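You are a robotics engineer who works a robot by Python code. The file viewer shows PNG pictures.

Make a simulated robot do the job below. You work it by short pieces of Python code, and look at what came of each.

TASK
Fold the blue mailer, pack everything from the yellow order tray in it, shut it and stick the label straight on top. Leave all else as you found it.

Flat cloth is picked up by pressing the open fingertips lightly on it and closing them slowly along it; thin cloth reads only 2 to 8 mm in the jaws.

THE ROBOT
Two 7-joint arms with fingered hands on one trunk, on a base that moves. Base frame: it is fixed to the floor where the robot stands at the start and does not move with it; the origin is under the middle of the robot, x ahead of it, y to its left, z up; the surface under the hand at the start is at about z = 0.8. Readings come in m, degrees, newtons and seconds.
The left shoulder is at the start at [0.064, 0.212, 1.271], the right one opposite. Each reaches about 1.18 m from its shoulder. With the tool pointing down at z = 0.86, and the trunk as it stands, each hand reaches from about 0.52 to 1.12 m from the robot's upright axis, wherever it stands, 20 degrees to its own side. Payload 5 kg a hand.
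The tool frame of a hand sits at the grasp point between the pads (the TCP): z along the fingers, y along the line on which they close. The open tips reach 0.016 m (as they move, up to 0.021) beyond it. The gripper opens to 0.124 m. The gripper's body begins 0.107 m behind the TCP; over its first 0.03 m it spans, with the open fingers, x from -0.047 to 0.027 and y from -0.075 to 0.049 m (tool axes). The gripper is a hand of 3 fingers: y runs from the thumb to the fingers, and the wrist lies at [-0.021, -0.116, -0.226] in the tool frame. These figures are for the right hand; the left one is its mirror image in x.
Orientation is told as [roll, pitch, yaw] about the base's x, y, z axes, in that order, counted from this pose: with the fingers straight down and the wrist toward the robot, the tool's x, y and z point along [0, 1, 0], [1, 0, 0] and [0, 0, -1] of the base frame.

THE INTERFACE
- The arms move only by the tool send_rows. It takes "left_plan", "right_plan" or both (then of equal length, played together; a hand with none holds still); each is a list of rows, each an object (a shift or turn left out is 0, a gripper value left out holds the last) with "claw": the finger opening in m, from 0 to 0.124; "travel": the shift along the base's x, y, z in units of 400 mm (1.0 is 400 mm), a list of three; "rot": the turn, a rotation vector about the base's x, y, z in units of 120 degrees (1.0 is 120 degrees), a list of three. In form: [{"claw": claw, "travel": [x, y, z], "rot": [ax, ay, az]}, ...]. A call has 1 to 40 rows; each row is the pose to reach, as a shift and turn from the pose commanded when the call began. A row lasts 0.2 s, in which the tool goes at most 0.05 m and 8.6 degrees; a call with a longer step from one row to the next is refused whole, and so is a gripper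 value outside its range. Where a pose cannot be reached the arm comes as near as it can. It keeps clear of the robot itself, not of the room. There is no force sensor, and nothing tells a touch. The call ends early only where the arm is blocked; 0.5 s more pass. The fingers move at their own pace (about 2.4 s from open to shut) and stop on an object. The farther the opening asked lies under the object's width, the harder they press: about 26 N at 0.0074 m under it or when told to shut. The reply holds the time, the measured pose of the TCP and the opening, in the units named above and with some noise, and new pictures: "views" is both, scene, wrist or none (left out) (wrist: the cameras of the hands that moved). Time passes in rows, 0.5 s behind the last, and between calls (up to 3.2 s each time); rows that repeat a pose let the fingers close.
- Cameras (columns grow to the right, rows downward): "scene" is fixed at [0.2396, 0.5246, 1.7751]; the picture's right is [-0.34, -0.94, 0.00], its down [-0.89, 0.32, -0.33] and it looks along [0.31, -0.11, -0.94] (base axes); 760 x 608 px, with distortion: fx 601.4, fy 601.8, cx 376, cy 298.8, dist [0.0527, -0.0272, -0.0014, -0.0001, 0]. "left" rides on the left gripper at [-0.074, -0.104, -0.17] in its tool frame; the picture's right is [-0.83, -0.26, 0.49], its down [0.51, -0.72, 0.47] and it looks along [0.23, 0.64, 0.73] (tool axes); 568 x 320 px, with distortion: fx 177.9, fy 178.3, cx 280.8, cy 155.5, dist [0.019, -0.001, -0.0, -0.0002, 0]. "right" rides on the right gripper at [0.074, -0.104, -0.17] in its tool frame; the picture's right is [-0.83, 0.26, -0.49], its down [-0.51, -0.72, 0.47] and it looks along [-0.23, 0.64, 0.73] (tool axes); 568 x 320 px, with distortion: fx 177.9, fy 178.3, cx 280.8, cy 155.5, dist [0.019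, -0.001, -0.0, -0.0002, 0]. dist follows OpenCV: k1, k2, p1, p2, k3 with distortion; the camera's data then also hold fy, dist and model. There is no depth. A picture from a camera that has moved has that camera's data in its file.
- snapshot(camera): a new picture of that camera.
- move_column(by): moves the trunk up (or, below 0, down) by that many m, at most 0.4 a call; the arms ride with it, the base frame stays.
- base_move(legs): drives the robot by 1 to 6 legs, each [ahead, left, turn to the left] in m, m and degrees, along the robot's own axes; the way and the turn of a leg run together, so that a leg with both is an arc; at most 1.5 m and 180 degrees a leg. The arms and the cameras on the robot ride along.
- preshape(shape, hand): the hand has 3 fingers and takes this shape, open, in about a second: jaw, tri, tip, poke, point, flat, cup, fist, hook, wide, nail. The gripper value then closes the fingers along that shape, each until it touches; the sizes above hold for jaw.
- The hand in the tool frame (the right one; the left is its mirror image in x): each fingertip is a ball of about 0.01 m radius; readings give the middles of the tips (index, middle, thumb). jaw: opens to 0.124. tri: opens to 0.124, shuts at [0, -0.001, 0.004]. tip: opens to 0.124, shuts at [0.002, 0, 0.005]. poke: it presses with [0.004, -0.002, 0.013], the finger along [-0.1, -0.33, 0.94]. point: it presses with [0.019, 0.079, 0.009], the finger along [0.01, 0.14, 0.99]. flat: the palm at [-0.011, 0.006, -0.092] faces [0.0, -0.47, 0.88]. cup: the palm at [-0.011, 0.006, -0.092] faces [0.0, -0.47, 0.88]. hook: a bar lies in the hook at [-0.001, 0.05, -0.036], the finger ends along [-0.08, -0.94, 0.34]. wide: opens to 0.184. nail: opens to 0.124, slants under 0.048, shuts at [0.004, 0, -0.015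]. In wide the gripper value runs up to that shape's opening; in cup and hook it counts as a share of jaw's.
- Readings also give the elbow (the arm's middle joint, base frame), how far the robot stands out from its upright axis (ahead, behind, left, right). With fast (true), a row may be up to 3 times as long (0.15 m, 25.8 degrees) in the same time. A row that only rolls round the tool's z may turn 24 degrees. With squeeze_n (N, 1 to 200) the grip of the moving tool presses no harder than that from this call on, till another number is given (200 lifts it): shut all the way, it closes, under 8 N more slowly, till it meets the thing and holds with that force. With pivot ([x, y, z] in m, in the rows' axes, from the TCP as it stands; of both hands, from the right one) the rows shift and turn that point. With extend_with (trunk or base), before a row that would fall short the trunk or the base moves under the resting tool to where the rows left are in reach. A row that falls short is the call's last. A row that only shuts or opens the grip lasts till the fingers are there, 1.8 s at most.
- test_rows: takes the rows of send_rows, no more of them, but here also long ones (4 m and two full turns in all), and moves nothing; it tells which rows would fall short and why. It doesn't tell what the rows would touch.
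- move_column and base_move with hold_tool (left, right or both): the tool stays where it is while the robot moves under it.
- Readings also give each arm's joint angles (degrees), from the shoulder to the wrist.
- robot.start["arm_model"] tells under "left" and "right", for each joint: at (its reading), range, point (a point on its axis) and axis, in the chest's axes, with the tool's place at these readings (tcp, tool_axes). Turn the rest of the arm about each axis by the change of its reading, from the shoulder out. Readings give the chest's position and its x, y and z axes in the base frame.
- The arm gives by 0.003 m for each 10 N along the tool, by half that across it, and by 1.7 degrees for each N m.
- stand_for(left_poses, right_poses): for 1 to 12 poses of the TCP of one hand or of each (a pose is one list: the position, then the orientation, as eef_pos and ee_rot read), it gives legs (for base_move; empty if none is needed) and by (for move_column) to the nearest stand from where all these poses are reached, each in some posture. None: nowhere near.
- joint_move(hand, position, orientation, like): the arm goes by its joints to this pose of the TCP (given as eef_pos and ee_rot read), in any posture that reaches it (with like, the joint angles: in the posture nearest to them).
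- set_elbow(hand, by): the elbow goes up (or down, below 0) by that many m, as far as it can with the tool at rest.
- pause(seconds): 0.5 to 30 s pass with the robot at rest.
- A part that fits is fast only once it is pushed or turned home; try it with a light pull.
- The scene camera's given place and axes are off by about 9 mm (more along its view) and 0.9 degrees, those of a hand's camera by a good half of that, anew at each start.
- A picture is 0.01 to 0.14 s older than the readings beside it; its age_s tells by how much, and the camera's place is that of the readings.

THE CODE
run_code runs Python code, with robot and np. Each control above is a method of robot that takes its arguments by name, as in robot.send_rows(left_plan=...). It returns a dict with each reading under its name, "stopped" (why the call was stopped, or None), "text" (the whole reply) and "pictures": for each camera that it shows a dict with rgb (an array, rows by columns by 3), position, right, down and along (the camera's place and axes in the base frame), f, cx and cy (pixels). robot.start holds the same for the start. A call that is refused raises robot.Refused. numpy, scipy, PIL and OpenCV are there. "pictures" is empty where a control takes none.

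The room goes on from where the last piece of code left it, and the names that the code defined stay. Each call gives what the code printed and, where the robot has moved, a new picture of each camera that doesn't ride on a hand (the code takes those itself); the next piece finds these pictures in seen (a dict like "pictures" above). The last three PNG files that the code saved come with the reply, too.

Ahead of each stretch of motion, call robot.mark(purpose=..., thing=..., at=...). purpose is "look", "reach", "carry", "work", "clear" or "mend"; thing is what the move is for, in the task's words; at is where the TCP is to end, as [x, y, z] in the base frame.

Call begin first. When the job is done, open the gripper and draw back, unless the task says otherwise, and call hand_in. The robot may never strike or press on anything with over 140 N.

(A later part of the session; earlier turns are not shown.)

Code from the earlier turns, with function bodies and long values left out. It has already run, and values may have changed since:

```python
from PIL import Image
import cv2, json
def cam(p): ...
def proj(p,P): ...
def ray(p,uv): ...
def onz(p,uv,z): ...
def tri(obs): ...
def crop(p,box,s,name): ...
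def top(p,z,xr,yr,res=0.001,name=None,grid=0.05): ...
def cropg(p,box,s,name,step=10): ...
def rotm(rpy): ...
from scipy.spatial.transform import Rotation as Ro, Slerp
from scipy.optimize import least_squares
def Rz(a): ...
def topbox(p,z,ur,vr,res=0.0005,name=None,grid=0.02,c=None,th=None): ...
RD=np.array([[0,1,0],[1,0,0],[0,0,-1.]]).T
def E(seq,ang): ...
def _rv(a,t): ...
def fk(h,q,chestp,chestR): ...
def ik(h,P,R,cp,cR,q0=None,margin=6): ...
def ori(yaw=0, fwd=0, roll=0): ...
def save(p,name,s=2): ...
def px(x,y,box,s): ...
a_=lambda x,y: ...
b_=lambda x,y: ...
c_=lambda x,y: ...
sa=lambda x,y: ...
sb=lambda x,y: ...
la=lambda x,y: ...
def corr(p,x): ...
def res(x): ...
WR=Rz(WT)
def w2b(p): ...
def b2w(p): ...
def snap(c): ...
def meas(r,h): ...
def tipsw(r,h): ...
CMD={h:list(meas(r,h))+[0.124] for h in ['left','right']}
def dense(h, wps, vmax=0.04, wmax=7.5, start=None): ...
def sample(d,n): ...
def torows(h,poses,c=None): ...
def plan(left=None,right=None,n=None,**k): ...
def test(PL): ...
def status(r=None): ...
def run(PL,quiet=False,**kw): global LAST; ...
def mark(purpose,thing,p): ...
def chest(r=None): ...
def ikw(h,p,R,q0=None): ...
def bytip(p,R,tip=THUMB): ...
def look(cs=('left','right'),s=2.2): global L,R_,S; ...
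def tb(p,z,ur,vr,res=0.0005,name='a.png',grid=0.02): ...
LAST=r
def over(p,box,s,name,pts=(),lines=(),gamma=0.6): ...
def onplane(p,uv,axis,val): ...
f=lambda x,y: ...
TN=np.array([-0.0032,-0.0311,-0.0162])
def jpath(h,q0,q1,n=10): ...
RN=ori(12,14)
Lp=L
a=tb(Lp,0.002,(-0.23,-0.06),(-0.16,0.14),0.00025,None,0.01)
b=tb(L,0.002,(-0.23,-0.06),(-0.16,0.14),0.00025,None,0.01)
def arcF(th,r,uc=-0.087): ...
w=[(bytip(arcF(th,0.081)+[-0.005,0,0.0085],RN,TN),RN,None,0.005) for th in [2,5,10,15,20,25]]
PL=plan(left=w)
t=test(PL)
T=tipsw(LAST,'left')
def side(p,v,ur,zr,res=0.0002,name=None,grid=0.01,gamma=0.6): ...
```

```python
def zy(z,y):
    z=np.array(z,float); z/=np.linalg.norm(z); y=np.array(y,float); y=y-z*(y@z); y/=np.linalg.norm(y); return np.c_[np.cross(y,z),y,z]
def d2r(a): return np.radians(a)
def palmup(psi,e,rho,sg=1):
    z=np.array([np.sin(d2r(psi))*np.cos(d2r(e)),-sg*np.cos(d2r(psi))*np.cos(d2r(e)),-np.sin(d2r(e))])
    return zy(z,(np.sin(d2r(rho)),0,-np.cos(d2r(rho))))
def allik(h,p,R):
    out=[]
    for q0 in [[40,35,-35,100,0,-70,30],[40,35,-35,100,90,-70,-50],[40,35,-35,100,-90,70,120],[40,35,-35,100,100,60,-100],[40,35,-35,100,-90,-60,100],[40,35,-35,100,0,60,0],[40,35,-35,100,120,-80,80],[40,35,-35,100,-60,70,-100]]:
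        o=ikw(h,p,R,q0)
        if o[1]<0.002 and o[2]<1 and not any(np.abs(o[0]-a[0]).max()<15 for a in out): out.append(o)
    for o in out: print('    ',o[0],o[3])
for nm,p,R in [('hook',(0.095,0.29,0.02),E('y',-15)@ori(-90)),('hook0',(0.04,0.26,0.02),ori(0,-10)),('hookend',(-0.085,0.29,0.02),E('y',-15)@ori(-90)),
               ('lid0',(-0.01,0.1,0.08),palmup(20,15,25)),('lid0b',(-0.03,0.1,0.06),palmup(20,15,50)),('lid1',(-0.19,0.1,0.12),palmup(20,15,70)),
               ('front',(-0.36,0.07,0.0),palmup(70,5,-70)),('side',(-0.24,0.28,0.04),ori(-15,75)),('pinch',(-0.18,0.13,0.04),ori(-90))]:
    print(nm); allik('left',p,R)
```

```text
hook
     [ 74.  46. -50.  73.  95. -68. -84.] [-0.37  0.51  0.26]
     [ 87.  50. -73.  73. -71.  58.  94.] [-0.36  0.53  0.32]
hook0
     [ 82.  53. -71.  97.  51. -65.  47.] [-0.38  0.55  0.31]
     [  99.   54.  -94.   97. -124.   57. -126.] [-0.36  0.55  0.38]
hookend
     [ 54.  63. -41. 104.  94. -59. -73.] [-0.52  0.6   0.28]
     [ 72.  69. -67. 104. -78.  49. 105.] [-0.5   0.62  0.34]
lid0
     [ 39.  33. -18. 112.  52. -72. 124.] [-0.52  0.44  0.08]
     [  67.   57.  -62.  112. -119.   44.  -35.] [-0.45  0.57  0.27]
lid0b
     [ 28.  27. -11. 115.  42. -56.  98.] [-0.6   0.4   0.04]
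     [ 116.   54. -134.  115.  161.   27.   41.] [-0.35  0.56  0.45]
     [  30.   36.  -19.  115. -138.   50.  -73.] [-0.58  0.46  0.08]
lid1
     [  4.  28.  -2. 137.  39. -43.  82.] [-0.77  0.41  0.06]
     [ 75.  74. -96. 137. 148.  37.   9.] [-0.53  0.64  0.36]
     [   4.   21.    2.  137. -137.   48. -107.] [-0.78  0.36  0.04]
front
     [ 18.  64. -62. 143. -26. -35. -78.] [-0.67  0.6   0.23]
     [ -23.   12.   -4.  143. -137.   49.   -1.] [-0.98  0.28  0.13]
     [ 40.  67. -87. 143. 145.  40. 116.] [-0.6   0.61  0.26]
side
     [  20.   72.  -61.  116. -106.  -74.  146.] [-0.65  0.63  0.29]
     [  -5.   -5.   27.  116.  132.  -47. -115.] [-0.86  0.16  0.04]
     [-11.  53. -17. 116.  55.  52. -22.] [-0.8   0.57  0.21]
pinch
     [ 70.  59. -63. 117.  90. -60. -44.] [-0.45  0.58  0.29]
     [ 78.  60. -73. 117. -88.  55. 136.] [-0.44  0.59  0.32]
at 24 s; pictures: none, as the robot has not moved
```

```python
RLH=E('x',-2.3)@E('y',-15)@ori(-90)
PL=plan(right=[((0.017,-0.065,0.04),None,None,0.012),((0.085,-0.25,0.045),None,0.02,0.03),((0.098,-0.265,0.028),None,None,0.012)],
        left=[((-0.13,0.1,0.08),ori(12,22)),((-0.08,0.24,0.14),ori(5,35))])
t=test(PL)
qa=ikw('left',*PL['left'][-1][:2])[0]; qb=ikw('left',(0.105,0.265,0.09),RLH,[74,46,-50,73,95,-68,-84])[0]; print(qa,qb); jpath('left',qa,qb)
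if 'every row' in t['text']:
    mark('reach','blue mailer',(0.098,-0.265,0.028)); run(PL)
```

```text
left hand would fall short: row 7, 8, 9, 10, 11 (row 7: joint 5 at its end (1 is at the shoulder); short by 0.015 m and 1.0 degrees; another posture of the arm reaches the last pose; with extend_with the robot looks for a place from which the rows are in reach)
left fingertips at the last pose, as now bent (base frame): [[0.365, 0.765, 0.969], [0.308, 0.764, 0.984], [0.313, 0.748, 0.934]]
right fingertips at the last pose, as now bent (base frame): [[0.625, 0.353, 0.824], [0.647, 0.358, 0.829], [0.652, 0.277, 0.823]]
[  95.   70. -105.  135.  163.   72.  -77.] [ 80.  46. -52.  76.  98. -69. -79.]
0.0 [-0.081  0.245  0.132] z [ 0.59  0.06 -0.81] wrist [-0.31  0.24  0.25] elb [-0.48  0.63  0.4 ]
0.1 [-0.026  0.199  0.159] z [ 0.67 -0.07 -0.73] wrist [-0.26  0.25  0.25] elb [-0.46  0.62  0.39]
0.2 [0.015 0.159 0.184] z [ 0.71 -0.19 -0.67] wrist [-0.21  0.25  0.25] elb [-0.44  0.61  0.38]
0.3 [0.045 0.128 0.201] z [ 0.72 -0.28 -0.63] wrist [-0.17  0.26  0.26] elb [-0.43  0.6   0.37]
0.4 [0.068 0.108 0.21 ] z [ 0.7  -0.35 -0.63] wrist [-0.12  0.27  0.27] elb [-0.42  0.59  0.36]
0.5 [0.086 0.101 0.207] z [ 0.66 -0.37 -0.65] wrist [-0.08  0.28  0.28] elb [-0.4   0.57  0.35]
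0.6 [0.101 0.108 0.195] z [ 0.62 -0.36 -0.7 ] wrist [-0.04  0.29  0.29] elb [-0.39  0.56  0.34]
0.7 [0.113 0.129 0.175] z [ 0.56 -0.32 -0.76] wrist [-0.01  0.31  0.3 ] elb [-0.38  0.55  0.33]
0.8 [0.12  0.163 0.15 ] z [ 0.49 -0.24 -0.84] wrist [0.02 0.33 0.31] elb [-0.37  0.54  0.31]
0.9 [0.12  0.208 0.122] z [ 0.4  -0.15 -0.91] wrist [0.05 0.36 0.32] elb [-0.36  0.53  0.3 ]
1.0 [0.109 0.26  0.095] z [ 0.27 -0.04 -0.96] wrist [0.07 0.38 0.31] elb [-0.35  0.51  0.29]
at 24 s; pictures: scene
```

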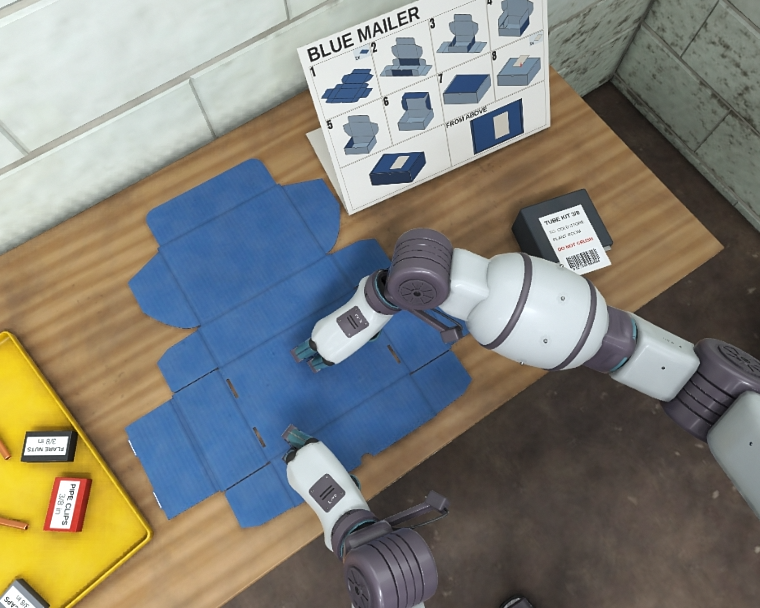

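```python
PL=plan(right=[((0.017,-0.065,0.04),None,None,0.012),((0.085,-0.25,0.045),None,0.02,0.03),((0.098,-0.265,0.028),None,None,0.012)],
        left=[((-0.125,0.11,0.085),ori(14,20))])
t=test(PL)
def rpy(R): return Ro.from_matrix(WR@R@RD.T).as_euler('xyz',degrees=True).tolist()
def jmove(h,p,R,like=None):
    global LAST
    k=dict(hand=h,position=w2b(p).tolist(),orientation=rpy(R))
    if like is not None: k['like']=[float(v) for v in like]
    r=robot.joint_move(**k); LAST=r
    if r['stopped']: print(r['text']); CMD[h]=list(meas(r,h))+[CMD[h][2]]
    else: CMD[h]=[np.array(p,float),R,CMD[h][2]]
    status(r); return r
if 'every row' in t['text']:
    mark('reach','blue mailer',(0.098,-0.265,0.028)); run(PL)
    jpath('left',LAST['left_joint angles'],[74,46,-50,73,95,-68,-84])
```

```text
every row is in reach
left fingertips at the last pose, as now bent (base frame): [[0.358, 0.634, 0.908], [0.307, 0.626, 0.937], [0.303, 0.606, 0.888]]
right fingertips at the last pose, as now bent (base frame): [[0.625, 0.353, 0.824], [0.647, 0.358, 0.829], [0.652, 0.277, 0.823]]
["left joints allow a turn about the tool's z of: [10.0, -90.0]", "right joints allow a turn about the tool's z of: [240.0, -120.0]"]
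t 26.6 stopped None
left pos [-0.1259  0.1094  0.0834] err mm [-0.9 -0.6 -1.6] rot err [-0.2  0.3 -0. ] w 0.0427 q [25.8, 13.7, -24.0, 134.8, 157.5, 85.6, -143.9] elbow [-0.61  0.29  0.  ]
   tips [[-0.1005, 0.1118, 0.1079], [-0.1516, 0.1168, 0.1358], [-0.1603, 0.098, 0.0877]]
right pos [ 0.0986 -0.2636  0.0282] err mm [0.6 1.4 0.2] rot err [0.2 0.2 0.1] w 0.0199 q [66.7, 35.3, -33.4, 76.1, 81.8, -75.5, -78.7] elbow [-0.37 -0.5   0.19]
   tips [[0.0922, -0.2434, 0.0218], [0.1158, -0.2446, 0.0285], [0.0995, -0.2833, 0.0235]]
0.0 [-0.125  0.111  0.083] z [ 0.33  0.08 -0.94] wrist [-0.31  0.09  0.26] elb [-0.61  0.29  0.  ]
0.1 [-0.044  0.105  0.122] z [ 0.57  0.11 -0.81] wrist [-0.27  0.08  0.24] elb [-0.58  0.31  0.01]
0.2 [0.019 0.088 0.164] z [ 0.76  0.08 -0.64] wrist [-0.23  0.09  0.22] elb [-0.54  0.34  0.03]
0.3 [0.065 0.062 0.198] z [ 0.88  0.01 -0.47] wrist [-0.19  0.1   0.21] elb [-0.51  0.36  0.05]
0.4 [0.095 0.034 0.214] z [ 0.93 -0.12 -0.35] wrist [-0.15  0.12  0.19] elb [-0.48  0.39  0.07]
0.5 [0.113 0.012 0.206] z [ 0.91 -0.26 -0.31] wrist [-0.1   0.14  0.19] elb [-0.45  0.41  0.1 ]
0.6 [0.123 0.008 0.176] z [ 0.85 -0.37 -0.37] wrist [-0.06  0.18  0.18] elb [-0.42  0.43  0.13]
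0.7 [0.128 0.033 0.129] z [ 0.75 -0.41 -0.51] wrist [-0.03  0.23  0.19] elb [-0.41  0.45  0.16]
0.8 [0.127 0.092 0.078] z [ 0.62 -0.36 -0.69] wrist [0.01 0.28 0.2 ] elb [-0.39  0.47  0.19]
0.9 [0.117 0.183 0.036] z [ 0.46 -0.21 -0.86] wrist [0.04 0.34 0.22] elb [-0.38  0.49  0.23]
1.0 [0.093 0.299 0.016] z [ 0.25  0.01 -0.97] wrist [0.06 0.41 0.24] elb [-0.37  0.51  0.26]
at 27 s; pictures: scene
```

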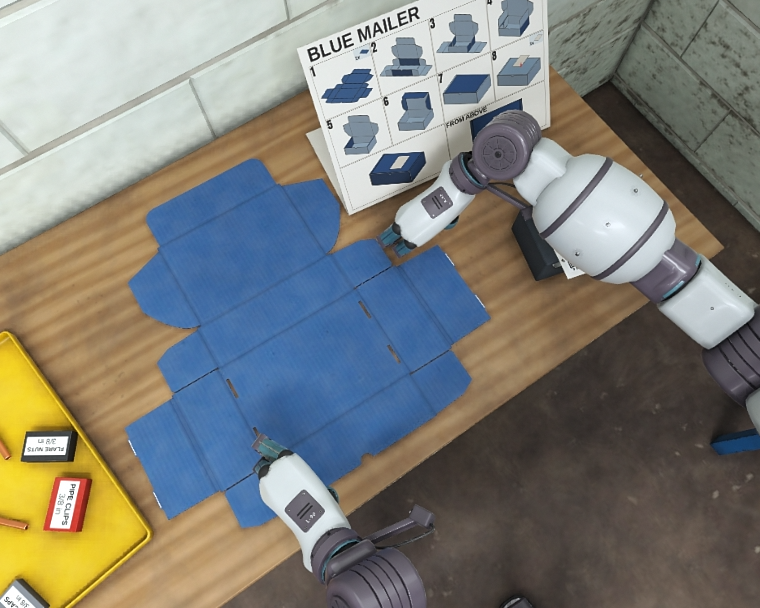

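```python
mark('reach','blue mailer',(0.115,0.265,0.1))
jmove('left',(0.115,0.265,0.1),RLH,like=[80,46,-52,76,98,-69,-79])
LAST=robot.preshape(shape='jaw',hand='left'); CMD['left'][2]=0.124; print(LAST['left_gripper_width'])
look()
tb(S,0.002,(-0.24,0.2),(-0.34,0.38),0.0005,'b.png');
```

```text
t 31.6 stopped None
left pos [0.1163 0.2646 0.1007] err mm [ 1.3 -0.4  0.7] rot err [ 0.  -0.1  0. ] w 0.0427 q [79.9, 44.8, -49.9, 74.1, 97.1, -71.1, -79.3] elbow [-0.35  0.5   0.29]
   tips [[0.1088, 0.233, 0.115], [0.1142, 0.271, 0.1591], [0.1093, 0.2976, 0.1143]]
right pos [ 0.0983 -0.2634  0.0283] err mm [0.3 1.6 0.3] rot err [-0. -0.  0.] w 0.0206 q [66.7, 35.3, -33.4, 76.1, 81.7, -75.4, -78.7] elbow [-0.37 -0.5   0.19]
   tips [[0.0915, -0.2447, 0.0227], [0.1152, -0.2431, 0.0282], [0.0992, -0.2846, 0.0249]]
0.1144
at 33 s; pictures: scene, v_left.png, v_right.png, b.png
```

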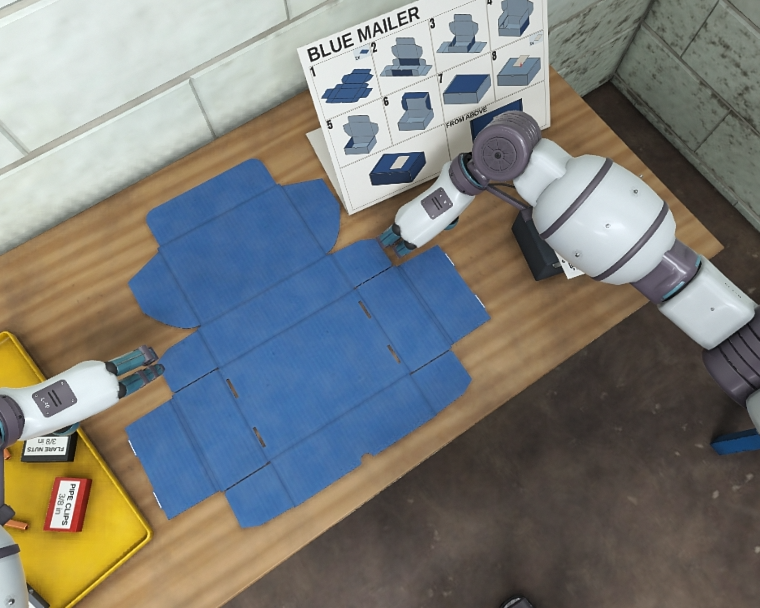

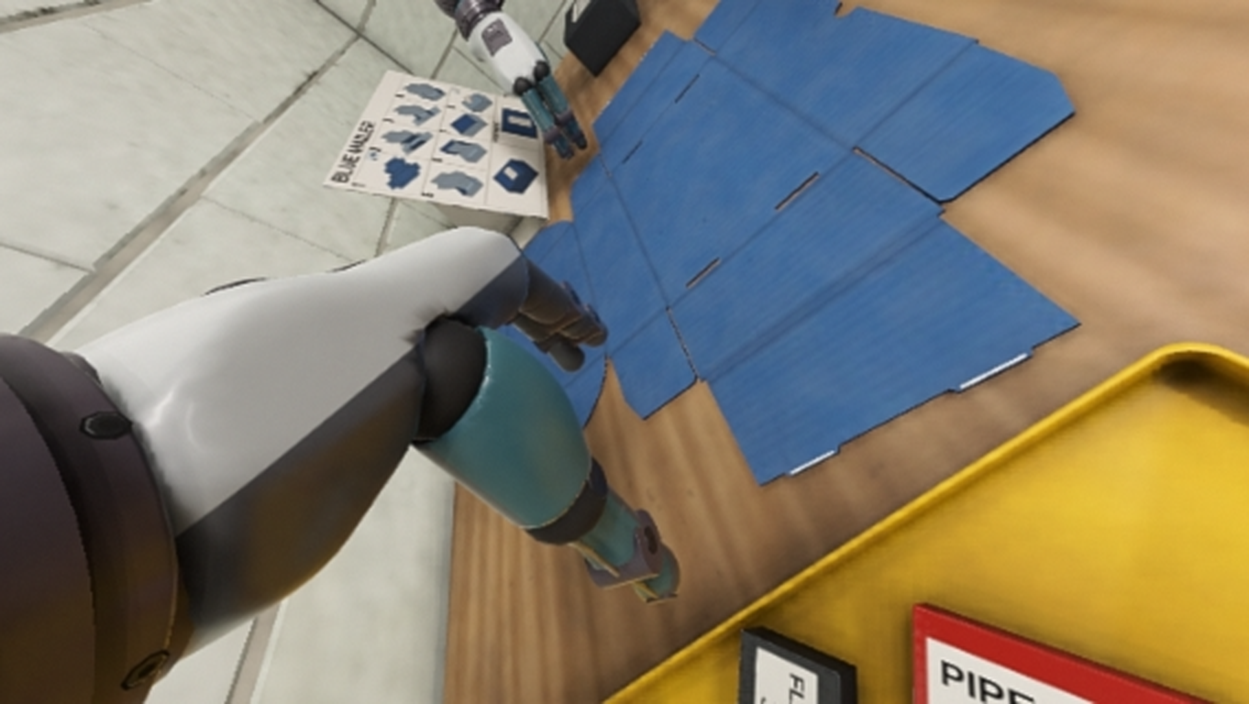

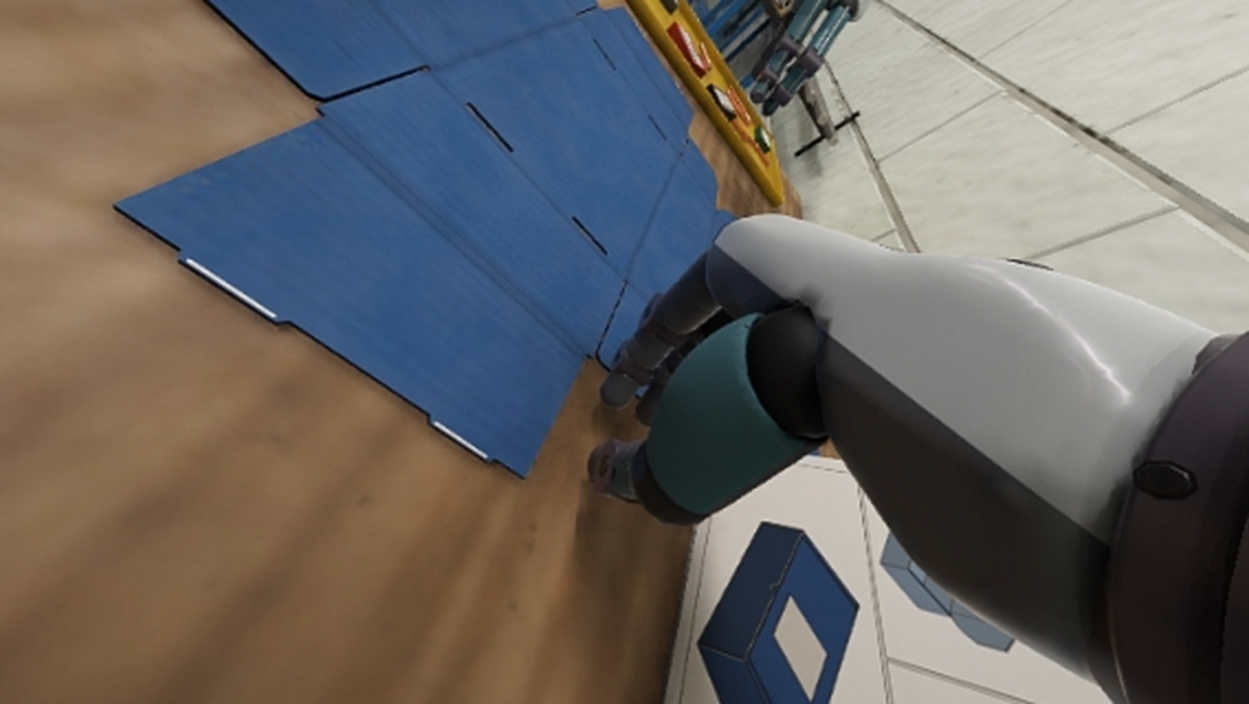

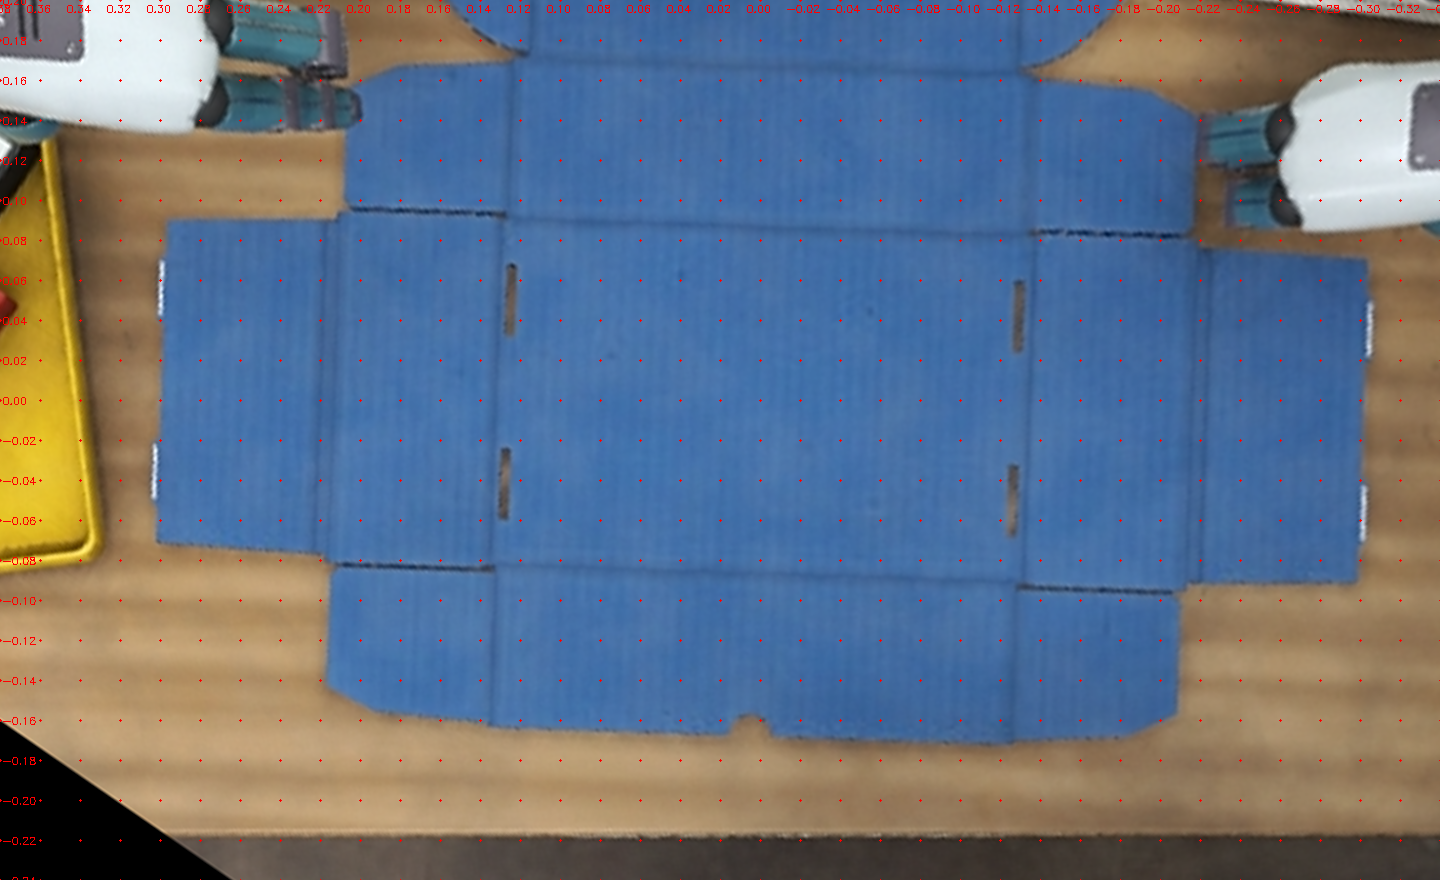

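```python
mark('reach','blue mailer',(0.115,0.258,0.0155))
run(plan(left=[((0.115,0.258,0.04),None,0.03),((0.115,0.258,0.0155),None,0.02,0.008)],right=[((0.098,-0.265,0.0165),None,None,0.004)]))
zl=meas(LAST,'left')[0][2]-0.0155; zr=meas(LAST,'right')[0][2]-0.0165; print(zl,zr)
mark('work','blue mailer',(0.05,0.258,0.0155))
run(plan(left=[((0.05,0.258,0.0155),None,None,0.01)],right=[((0.05,-0.265,0.0165),None,None,0.01)]))
look(())
tb(S,0.002,(-0.26,0.2),(-0.34,0.38),0.0005,'b.png');
```

```text
["left joints allow a turn about the tool's z of: [110.0, -300.0]", "right joints allow a turn about the tool's z of: [300.0, -120.0]"]
t 35.7 stopped None
left pos [0.1137 0.2572 0.0179] err mm [-1.3 -0.8  2.4] rot err [ 0.  -0.1  0.1] w 0.0214 q [75.0, 41.9, -49.6, 69.9, 95.6, -67.3, -84.5] elbow [-0.36  0.49  0.25]
   tips [[0.1077, 0.2384, 0.0113], [0.1296, 0.2374, 0.0187], [0.1146, 0.2767, 0.0147]]
right pos [ 0.0988 -0.2638  0.0187] err mm [0.8 1.2 2.2] rot err [ 0.2 -0.  -0. ] w 0.0207 q [66.2, 35.0, -33.4, 75.3, 81.6, -74.8, -79.7] elbow [-0.37 -0.49  0.19]
   tips [[0.092, -0.2452, 0.0131], [0.1157, -0.2435, 0.0186], [0.0997, -0.285, 0.0152]]
0.002399999999999916 0.002199999999999938
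["left joints allow a turn about the tool's z of: [130.0, -250.0]", "right joints allow a turn about the tool's z of: [240.0, -130.0]"]
t 37.6 stopped None
left pos [0.0503 0.2576 0.0183] err mm [ 0.3 -0.4  2.8] rot err [-0.2 -0.3  0.2] w 0.0199 q [69.2, 49.0, -49.0, 83.0, 95.7, -63.5, -79.0] elbow [-0.41  0.53  0.25]
   tips [[0.0438, 0.2369, 0.0122], [0.0664, 0.2382, 0.0182], [0.0516, 0.2779, 0.014]]
right pos [ 0.0497 -0.2635  0.0173] err mm [-0.3  1.5  0.8] rot err [ 0.2 -0.  -0. ] w 0.0195 q [60.8, 38.9, -32.0, 84.8, 81.7, -73.7, -75.5] elbow [-0.41 -0.52  0.18]
   tips [[0.0435, -0.2428, 0.0115], [0.0666, -0.2432, 0.0172], [0.0504, -0.2847, 0.0124]]
at 38 s; pictures: scene, b.png
```

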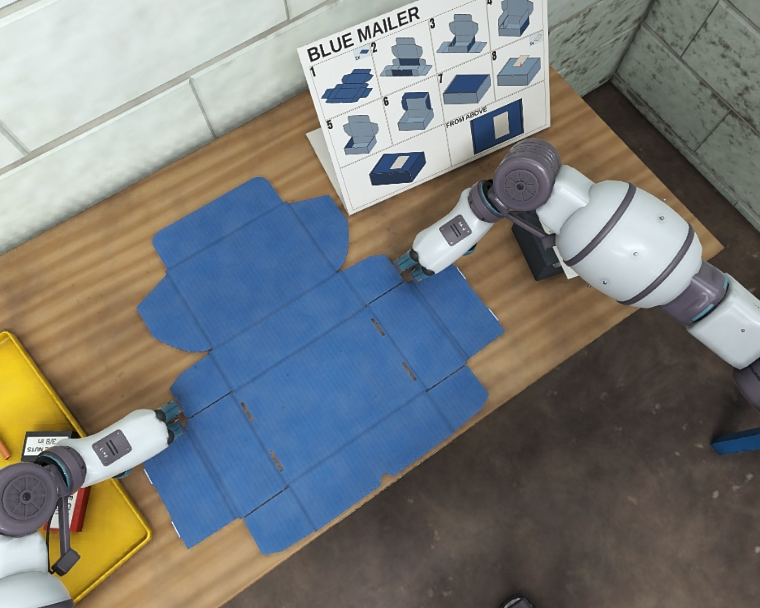

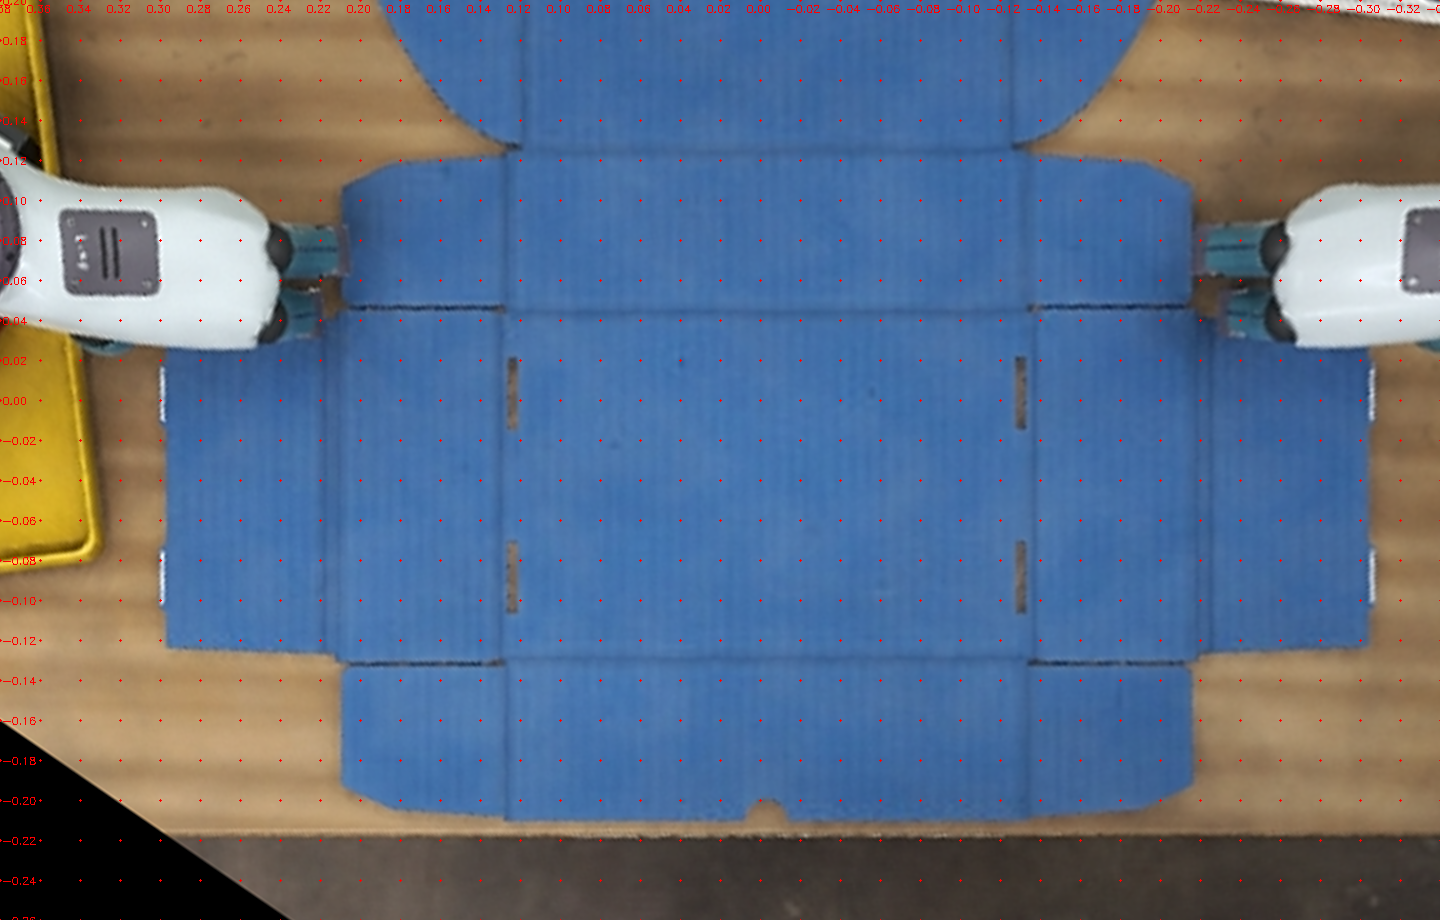

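```python
mark('work','blue mailer',(-0.085,0.258,0.016))
run(plan(left=[((-0.085,0.258,0.016),None,None,0.017)],right=[((-0.085,-0.265,0.0163),None,None,0.017)]))
look()
tb(S,0.002,(-0.38,0.26),(-0.34,0.38),0.0005,'b.png');
```

```text
["left joints allow a turn about the tool's z of: [150.0, -220.0]", "right joints allow a turn about the tool's z of: [210.0, -150.0]"]
t 39.7 stopped None
left pos [-0.0847  0.2579  0.0193] err mm [ 0.3 -0.1  3.3] rot err [-0.1 -0.3  0.2] w 0.0199 q [57.6, 62.8, -47.4, 105.4, 95.3, -54.5, -71.1] elbow [-0.5   0.6   0.28]
   tips [[-0.0922, 0.2371, 0.0134], [-0.0686, 0.2386, 0.0192], [-0.0835, 0.2783, 0.0151]]
right pos [-0.0835 -0.2635  0.0185] err mm [1.5 1.5 2.2] rot err [ 0.2 -0.2  0.1] w 0.0201 q [45.5, 49.6, -27.2, 106.9, 82.1, -68.3, -67.0] elbow [-0.51 -0.59  0.18]
   tips [[-0.0906, -0.2425, 0.0121], [-0.0666, -0.2432, 0.0185], [-0.0827, -0.2847, 0.0136]]
at 40 s; pictures: scene, v_left.png, v_right.png, b.png
```

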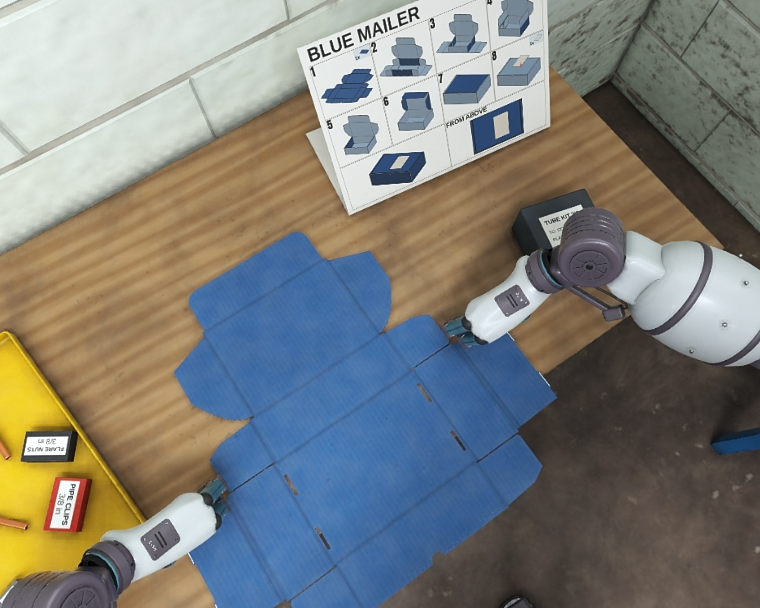

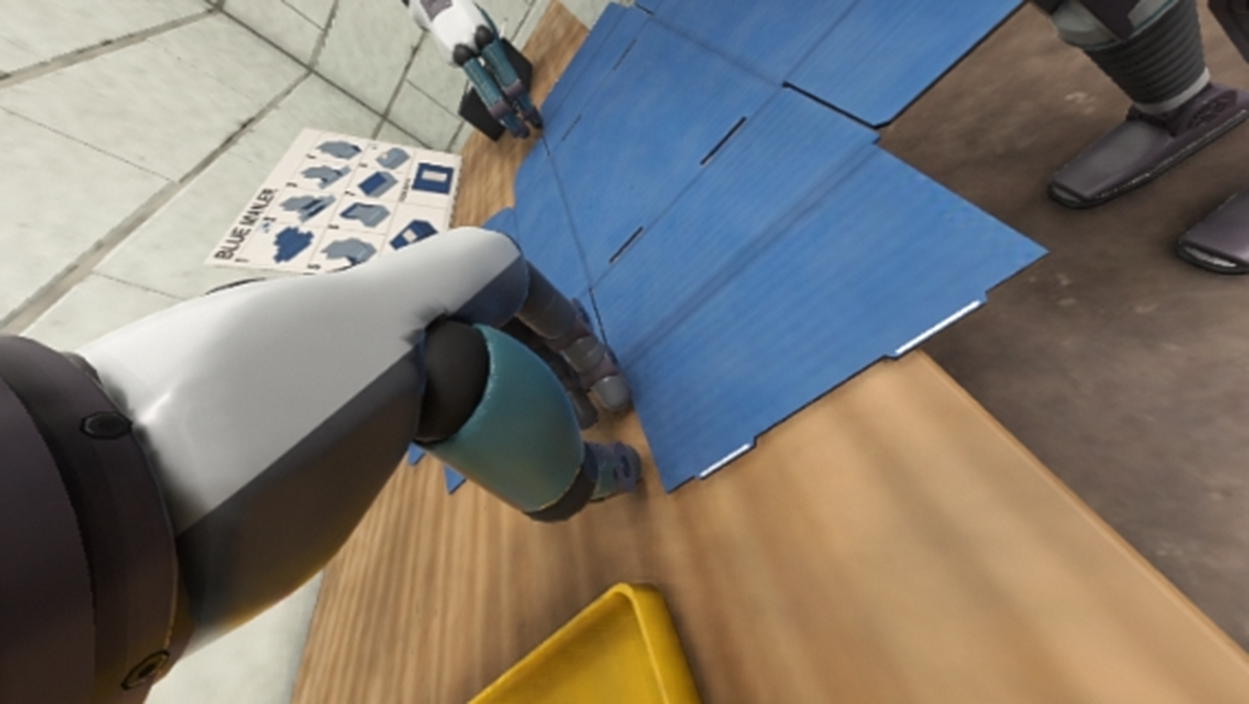

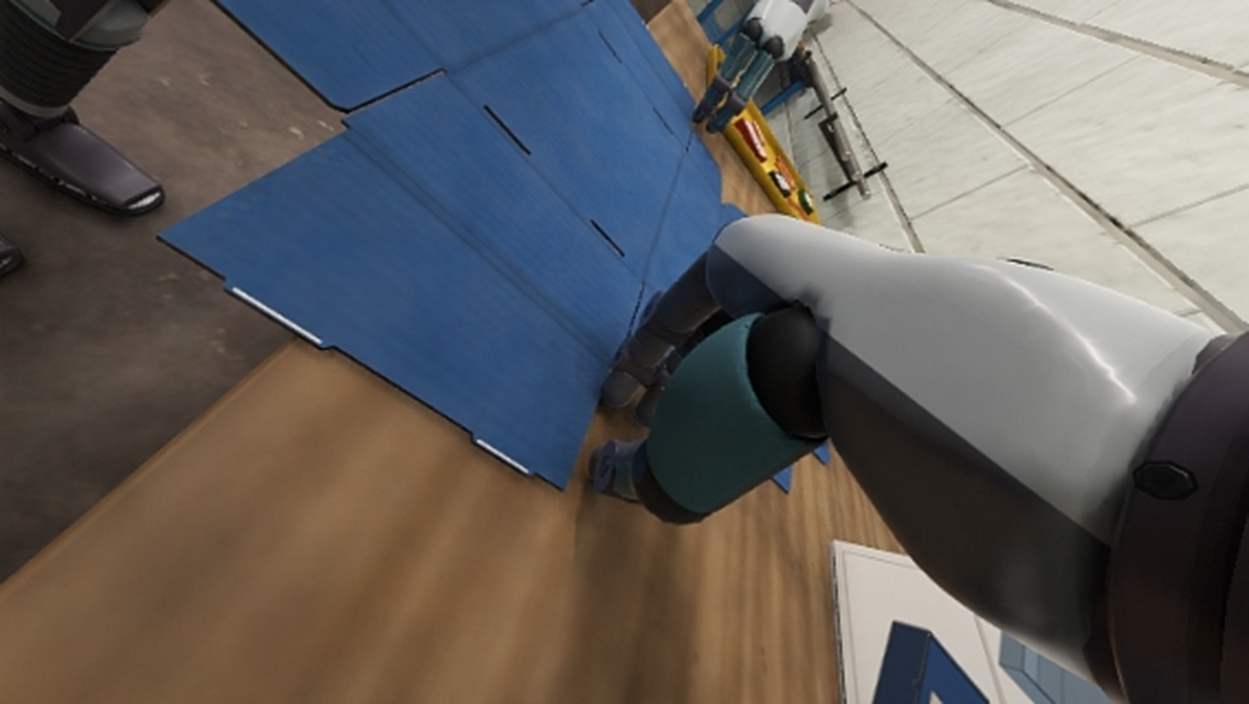

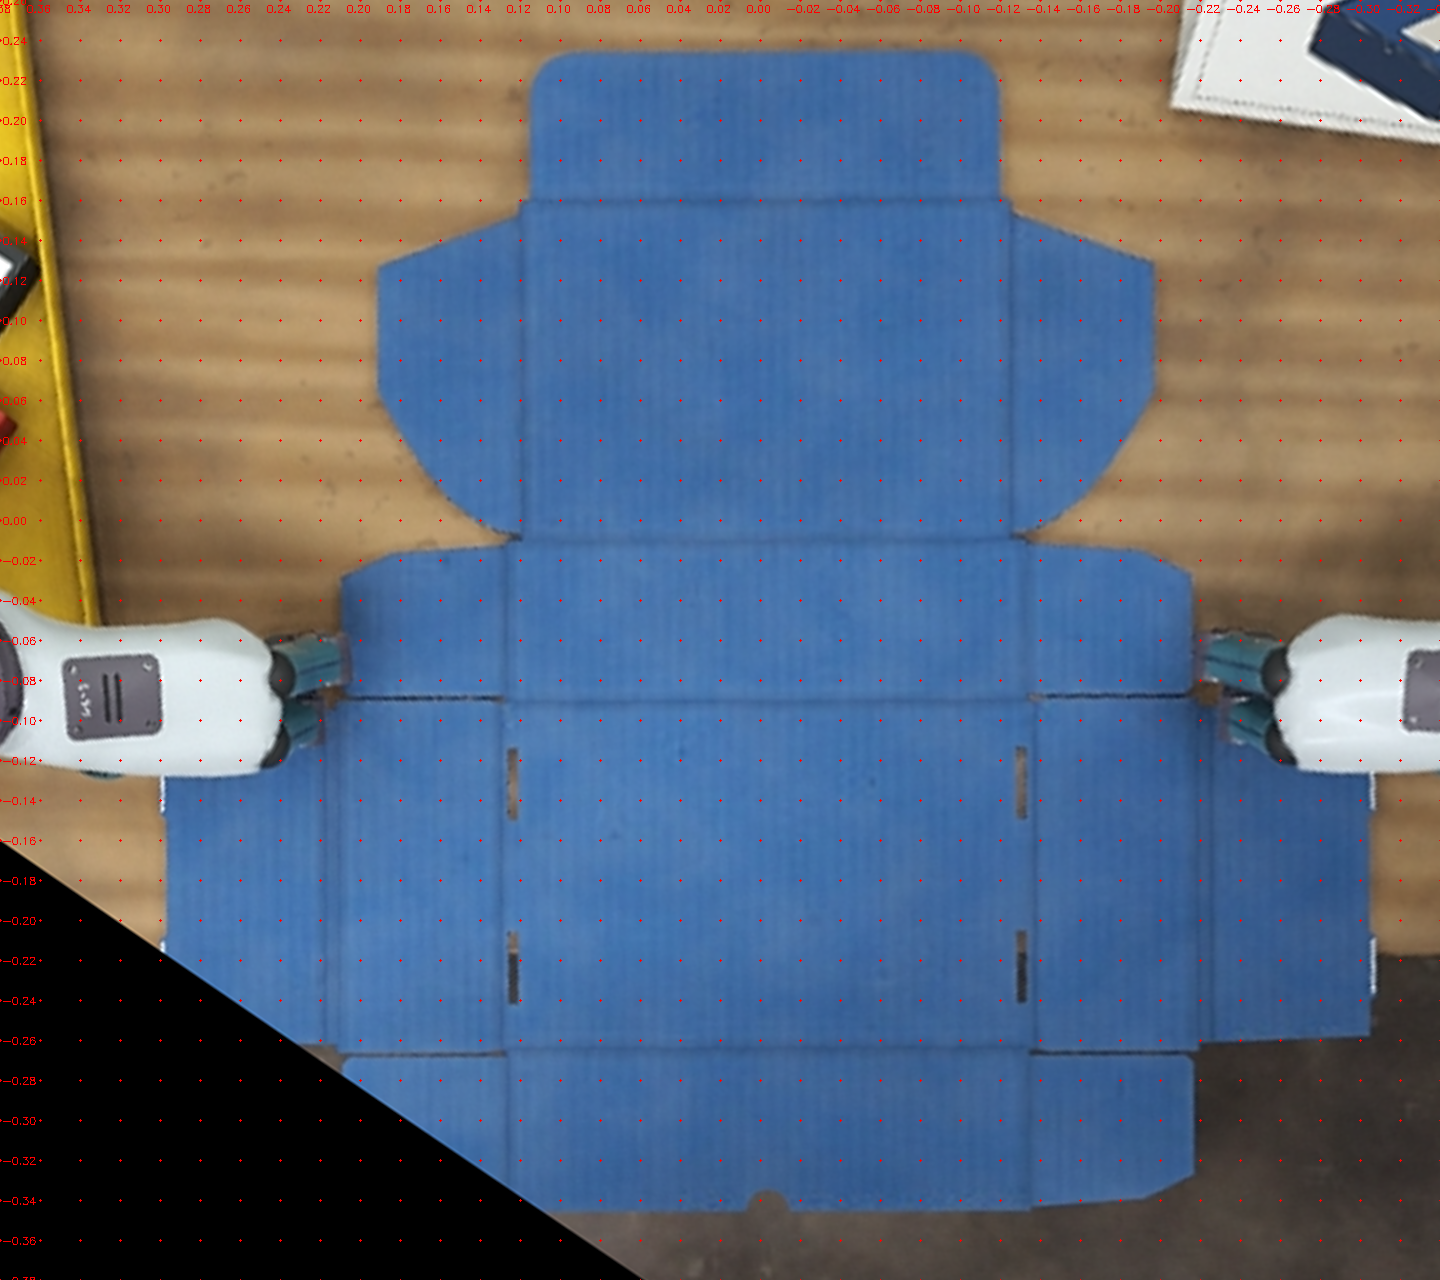

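```python
A_=0.087;B_=0.132;H_=0.080
def T4(R=np.eye(3),t=(0,0,0)):
    M=np.eye(4);M[:3,:3]=R;M[:3,3]=t;return M
def hinge(par,t,yaw,ang): # child frame: x outward, y along the crease; ang folds it up
    return par@T4(E('z',yaw),t)@T4(E('y',-ang))
def rect(l,w,w2=None): w2=w if w2 is None else w2; return [(0,-w),(l,-w2),(l,w2),(0,w)]
EAR=[(0,0.003),(0.083,0.004),(0.083,0.062),(0.058,0.075),(0,0.078)]
DUST=[(0,0.002),(0.02,0.01),(0.04,0.025),(0.071,0.075),(0.071,0.137),(0,0.162)]
BOX=dict(u=-0.177,v=-0.003,z=0.001,yaw=0,pitch=0,roll=0,F=0,B=0,lid=0,tuck=0,eFL=0,eFR=0,eBL=0,eBR=0,dL=0,dR=0,oL=0,sL=0,iL=0,oR=0,sR=0,iR=0)
def frames(b):
    M={}; M['base']=T4(E('z',b['yaw'])@E('y',-b['pitch'])@E('x',b['roll']),(b['u'],b['v'],b['z']))
    M['F']=hinge(M['base'],(-A_,0,0),180,b['F']); M['B']=hinge(M['base'],(A_,0,0),0,b['B'])
    M['lid']=hinge(M['B'],(H_,0,0),0,b['lid']); M['tuck']=hinge(M['lid'],(0.169,0,0),0,b['tuck'])
    M['eBL']=hinge(M['B'],(0,0.1295,0),90,b['eBL']); M['eBR']=hinge(M['B'],(0,-0.1295,0),-90,b['eBR'])
    M['eFR']=hinge(M['F'],(0,0.1295,0),90,b['eFR']); M['eFL']=hinge(M['F'],(0,-0.1295,0),-90,b['eFL'])
    M['dL']=hinge(M['lid'],(0,0.122,0),90,b['dL']); M['dR']=hinge(M['lid'],(0,-0.122,0),-90,b['dR'])
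    for s,sg in [('L',1),('R',-1)]:
        M['o'+s]=hinge(M['base'],(0,sg*B_,0),90*sg,b['o'+s]); M['s'+s]=hinge(M['o'+s],(0.081,0,0),0,b['s'+s]); M['i'+s]=hinge(M['s'+s],(0.007,0,0),0,b['i'+s])
    return M
neg=lambda P:[(x,-y) for x,y in P]
SH={'base':[(-A_,-B_),(A_,-B_),(A_,B_),(-A_,B_)],'F':rect(H_,0.1295),'B':rect(H_,0.1295),'lid':rect(0.169,0.122),'tuck':[(0,-.117),(.06,-.117),(.075,-.1),(.075,.1),(.06,.117),(0,.117)],
 'eBL':neg(EAR),'eBR':EAR,'eFR':neg(EAR),'eFL':EAR,'dL':neg(DUST),'dR':DUST,'oL':rect(.081,.087),'oR':rect(.081,.087),'sL':rect(.007,.084),'sR':rect(.007,.084),'iL':rect(.078,.084,.081),'iR':rect(.078,.084,.081)}
def pt(M,k,x,y,z=0): return (M[k]@np.array([x,y,z,1.]))[:3]
def polys(b):
    M=frames(b); return {k:np.array([pt(M,k,x,y) for x,y in SH[k]]) for k in SH}
def boxlines(b,keys=None): return [np.r_[P,P[:1]] for k,P in polys(b).items() if keys is None or k in keys]
def show(p,b=None,name='a.png',box=None,s=None,keys=None,pts=(),gamma=0.8):
    b=BOX if b is None else b; h,w=p['rgb'].shape[:2]; box=box or (0,0,w,h); s=s or 1400/(box[2]-box[0])
    over(p,box,s,name,pts,boxlines(b,keys),gamma)
# rough hand: spheres in the tool frame (right hand)
def chain(base,tip,Ls,sg,coup):
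    def pts_(x):
        a=x[0];P=[np.array(base)]
        for l,c in zip(Ls,coup): a+=c*x[1]; P.append(P[-1]+l*np.array([sg*np.sin(a),np.cos(a)]))
        return P
    s=least_squares(lambda x:pts_(x)[-1]-tip,[0.3,-0.4],bounds=([-1,-2],[2,0.0])); return pts_(s.x)
_hc={}
def tipsof(g):
    y=0.01+g/2; return np.array([[0.0088,y,0.0045],[-0.016,y,0.0048],[0,-y-0.0005,0.003]])
def handsph(h,g):
    key=(h,round(g,3))
    if key in _hc: return _hc[key]
    T=tipsof(g); out=[]
    def seg(a,b,ra,rb,nm):
        n=max(2,int(np.linalg.norm(np.array(a)-b)/0.006))
        for t_ in np.linspace(0,1,n): out.append((np.array(a)*(1-t_)+np.array(b)*t_,ra*(1-t_)+rb*t_,nm))
    for i,(x0,nm) in enumerate([(0.006,'index'),(-0.021,'middle')]):
        P=chain((0.040,-0.094),T[i,1:],[0.052,0.0305,0.02],1,[0,1,0.8]); X=np.linspace(x0,T[i,0],4); Q=[np.r_[x,p] for x,p in zip(X,P)]
        for a,b,ra,rb in zip(Q[:-1],Q[1:],[0.0125,0.0115,0.0105],[0.0115,0.0105,0.01]): seg(a,b,ra,rb,nm)
        seg(Q[0],(x0*1.2,-0.03,-0.15),0.016,0.022,'palm')
    P=chain((-0.035,-0.118),T[2,1:],[0.055,0.038,0.036],-1,[0,1,0.8]); Q=[np.r_[0.002,p] for p in P]
    for a,b,ra,rb in zip(Q[:-1],Q[1:],[0.023,0.016,0.013],[0.019,0.013,0.0115]): seg(a,b,ra,rb,'thumb')
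    seg((-0.012,-0.04,-0.15),(-0.021,-0.085,-0.18),0.03,0.038,'palm'); seg((-0.021,-0.1,-0.205),(-0.021,-0.116,-0.226),0.042,0.052,'wrist')
    seg((0.02,-0.1,-0.2),(0.074,-0.108,-0.178),0.008,0.008,'cam'); out.append((np.array([0.074,-0.108,-0.178]),0.02,'cam'))
    C=np.array([o[0] for o in out]); 
    if h=='left': C[:,0]*=-1
    _hc[key]=(C,np.array([o[1] for o in out]),[o[2] for o in out]); return _hc[key]
def tipof(h,i,g):
    t_=tipsof(g)[i].copy()
    if h=='left': t_[0]*=-1
    return t_
def polydist(Q,P2):
    P2=np.array(P2); a=P2; b=np.roll(P2,-1,0); d=b-a
    t_=np.clip(((Q[:,None,:2]-a)*d).sum(2)/(d*d).sum(1),0,1); e=np.linalg.norm(Q[:,None,:2]-(a+t_[...,None]*d),axis=2).min(1)
    cr=d[:,0]*(Q[:,None,1]-a[:,1])-d[:,1]*(Q[:,None,0]-a[:,0]); ins=(cr>=0).all(1)|(cr<=0).all(1)
    return np.hypot(np.where(ins,0,e),Q[:,2])
UE=-0.217
def clear(h,p,R,g,b=None,lim=0.006,other=None):
    b=BOX if b is None else b; C,rad,nm=handsph(h,g); W=C@R.T+p; M=frames(b); o={}
    for k in SH:
        Q=(W-M[k][:3,3])@M[k][:3,:3]; d=polydist(Q,SH[k])-rad-0.001; i=d.argmin()
        if d[i]<lim: o[k]=(nm[i],round(d[i]*1000))
    d=np.hypot(np.maximum(UE-W[:,0],0),np.maximum(np.maximum(W[:,2],-0.03-W[:,2]),0))-rad; i=d.argmin()
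    if d[i]<lim: o['table']=(nm[i],round(d[i]*1000))
    if other is not None:
        h2='left' if h=='right' else 'right'; C2,r2,n2=handsph(h2,other[2]); W2=C2@other[1].T+other[0]
        D=np.linalg.norm(W[:,None]-W2[None],axis=2)-rad[:,None]-r2[None]; i,j=np.unravel_index(D.argmin(),D.shape)
        if D[i,j]<0.03: o['hand']=(nm[i],n2[j],round(D[i,j]*1000))
    return o
def drawhand(p,h,name,box=None,s=None):
    pp,R=meas(LAST,h); C,rad,nm=handsph(h,max(0,LAST[h+'_gripper_width'])); W=w2b(C@R.T+pp)
    box=box or (0,0,p['rgb'].shape[1],p['rgb'].shape[0]); s=s or 1200/(box[2]-box[0])
    im=np.array(Image.fromarray(p['rgb']).crop(box).resize((int((box[2]-box[0])*s),int((box[3]-box[1])*s)),Image.BICUBIC))
    for X,r_ in list(zip(W,rad))[::2]:
        z=(X-p['position'])@p['along']
        if z>0.04: uv=proj(p,X)[0]; cv2.circle(im,(int((uv[0]-box[0]+.5)*s),int((uv[1]-box[1]+.5)*s)),int(r_/z*p['f']*s),(255,255,0),1)
    Image.fromarray(im).save(name)
drawhand(S,'right','a.png',(420,180,660,380)); drawhand(R_,'right','b.png'); show(S,name='c.png',box=(150,200,600,608))
for rho in [0,15,25,70]:
    R=palmup(5,3,rho); p=bytip((0.008,0.1,0.014),R,tipof('left',1,0.124)); print(rho,p.round(3),ikw('left',p,R,[39,33,-18,112,52,-72,124]))
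```

```text
0 [0.024 0.102 0.086] (array([ 65.,  47., -49.,  90., 103., -64., 115.]), np.float64(0.0), np.float64(0.0), array([-0.41,  0.52,  0.22]))
15 [0.005 0.101 0.088] (array([ 56.,  47., -40.,  97.,  93., -58., 109.]), np.float64(0.0), np.float64(0.0), array([-0.46,  0.52,  0.19]))
25 [-0.008  0.1    0.086] (array([ 48.,  45., -32., 101.,  86., -55., 103.]), np.float64(0.0), np.float64(0.0), array([-0.49,  0.51,  0.16]))
70 [-0.054  0.097  0.054] (array([ 25.,  29., -10., 105.,  85., -40.,  47.]), np.float64(0.0), np.float64(0.0), array([-0.62,  0.42,  0.05]))
at 40 s; pictures: a.png, b.png, c.png
```

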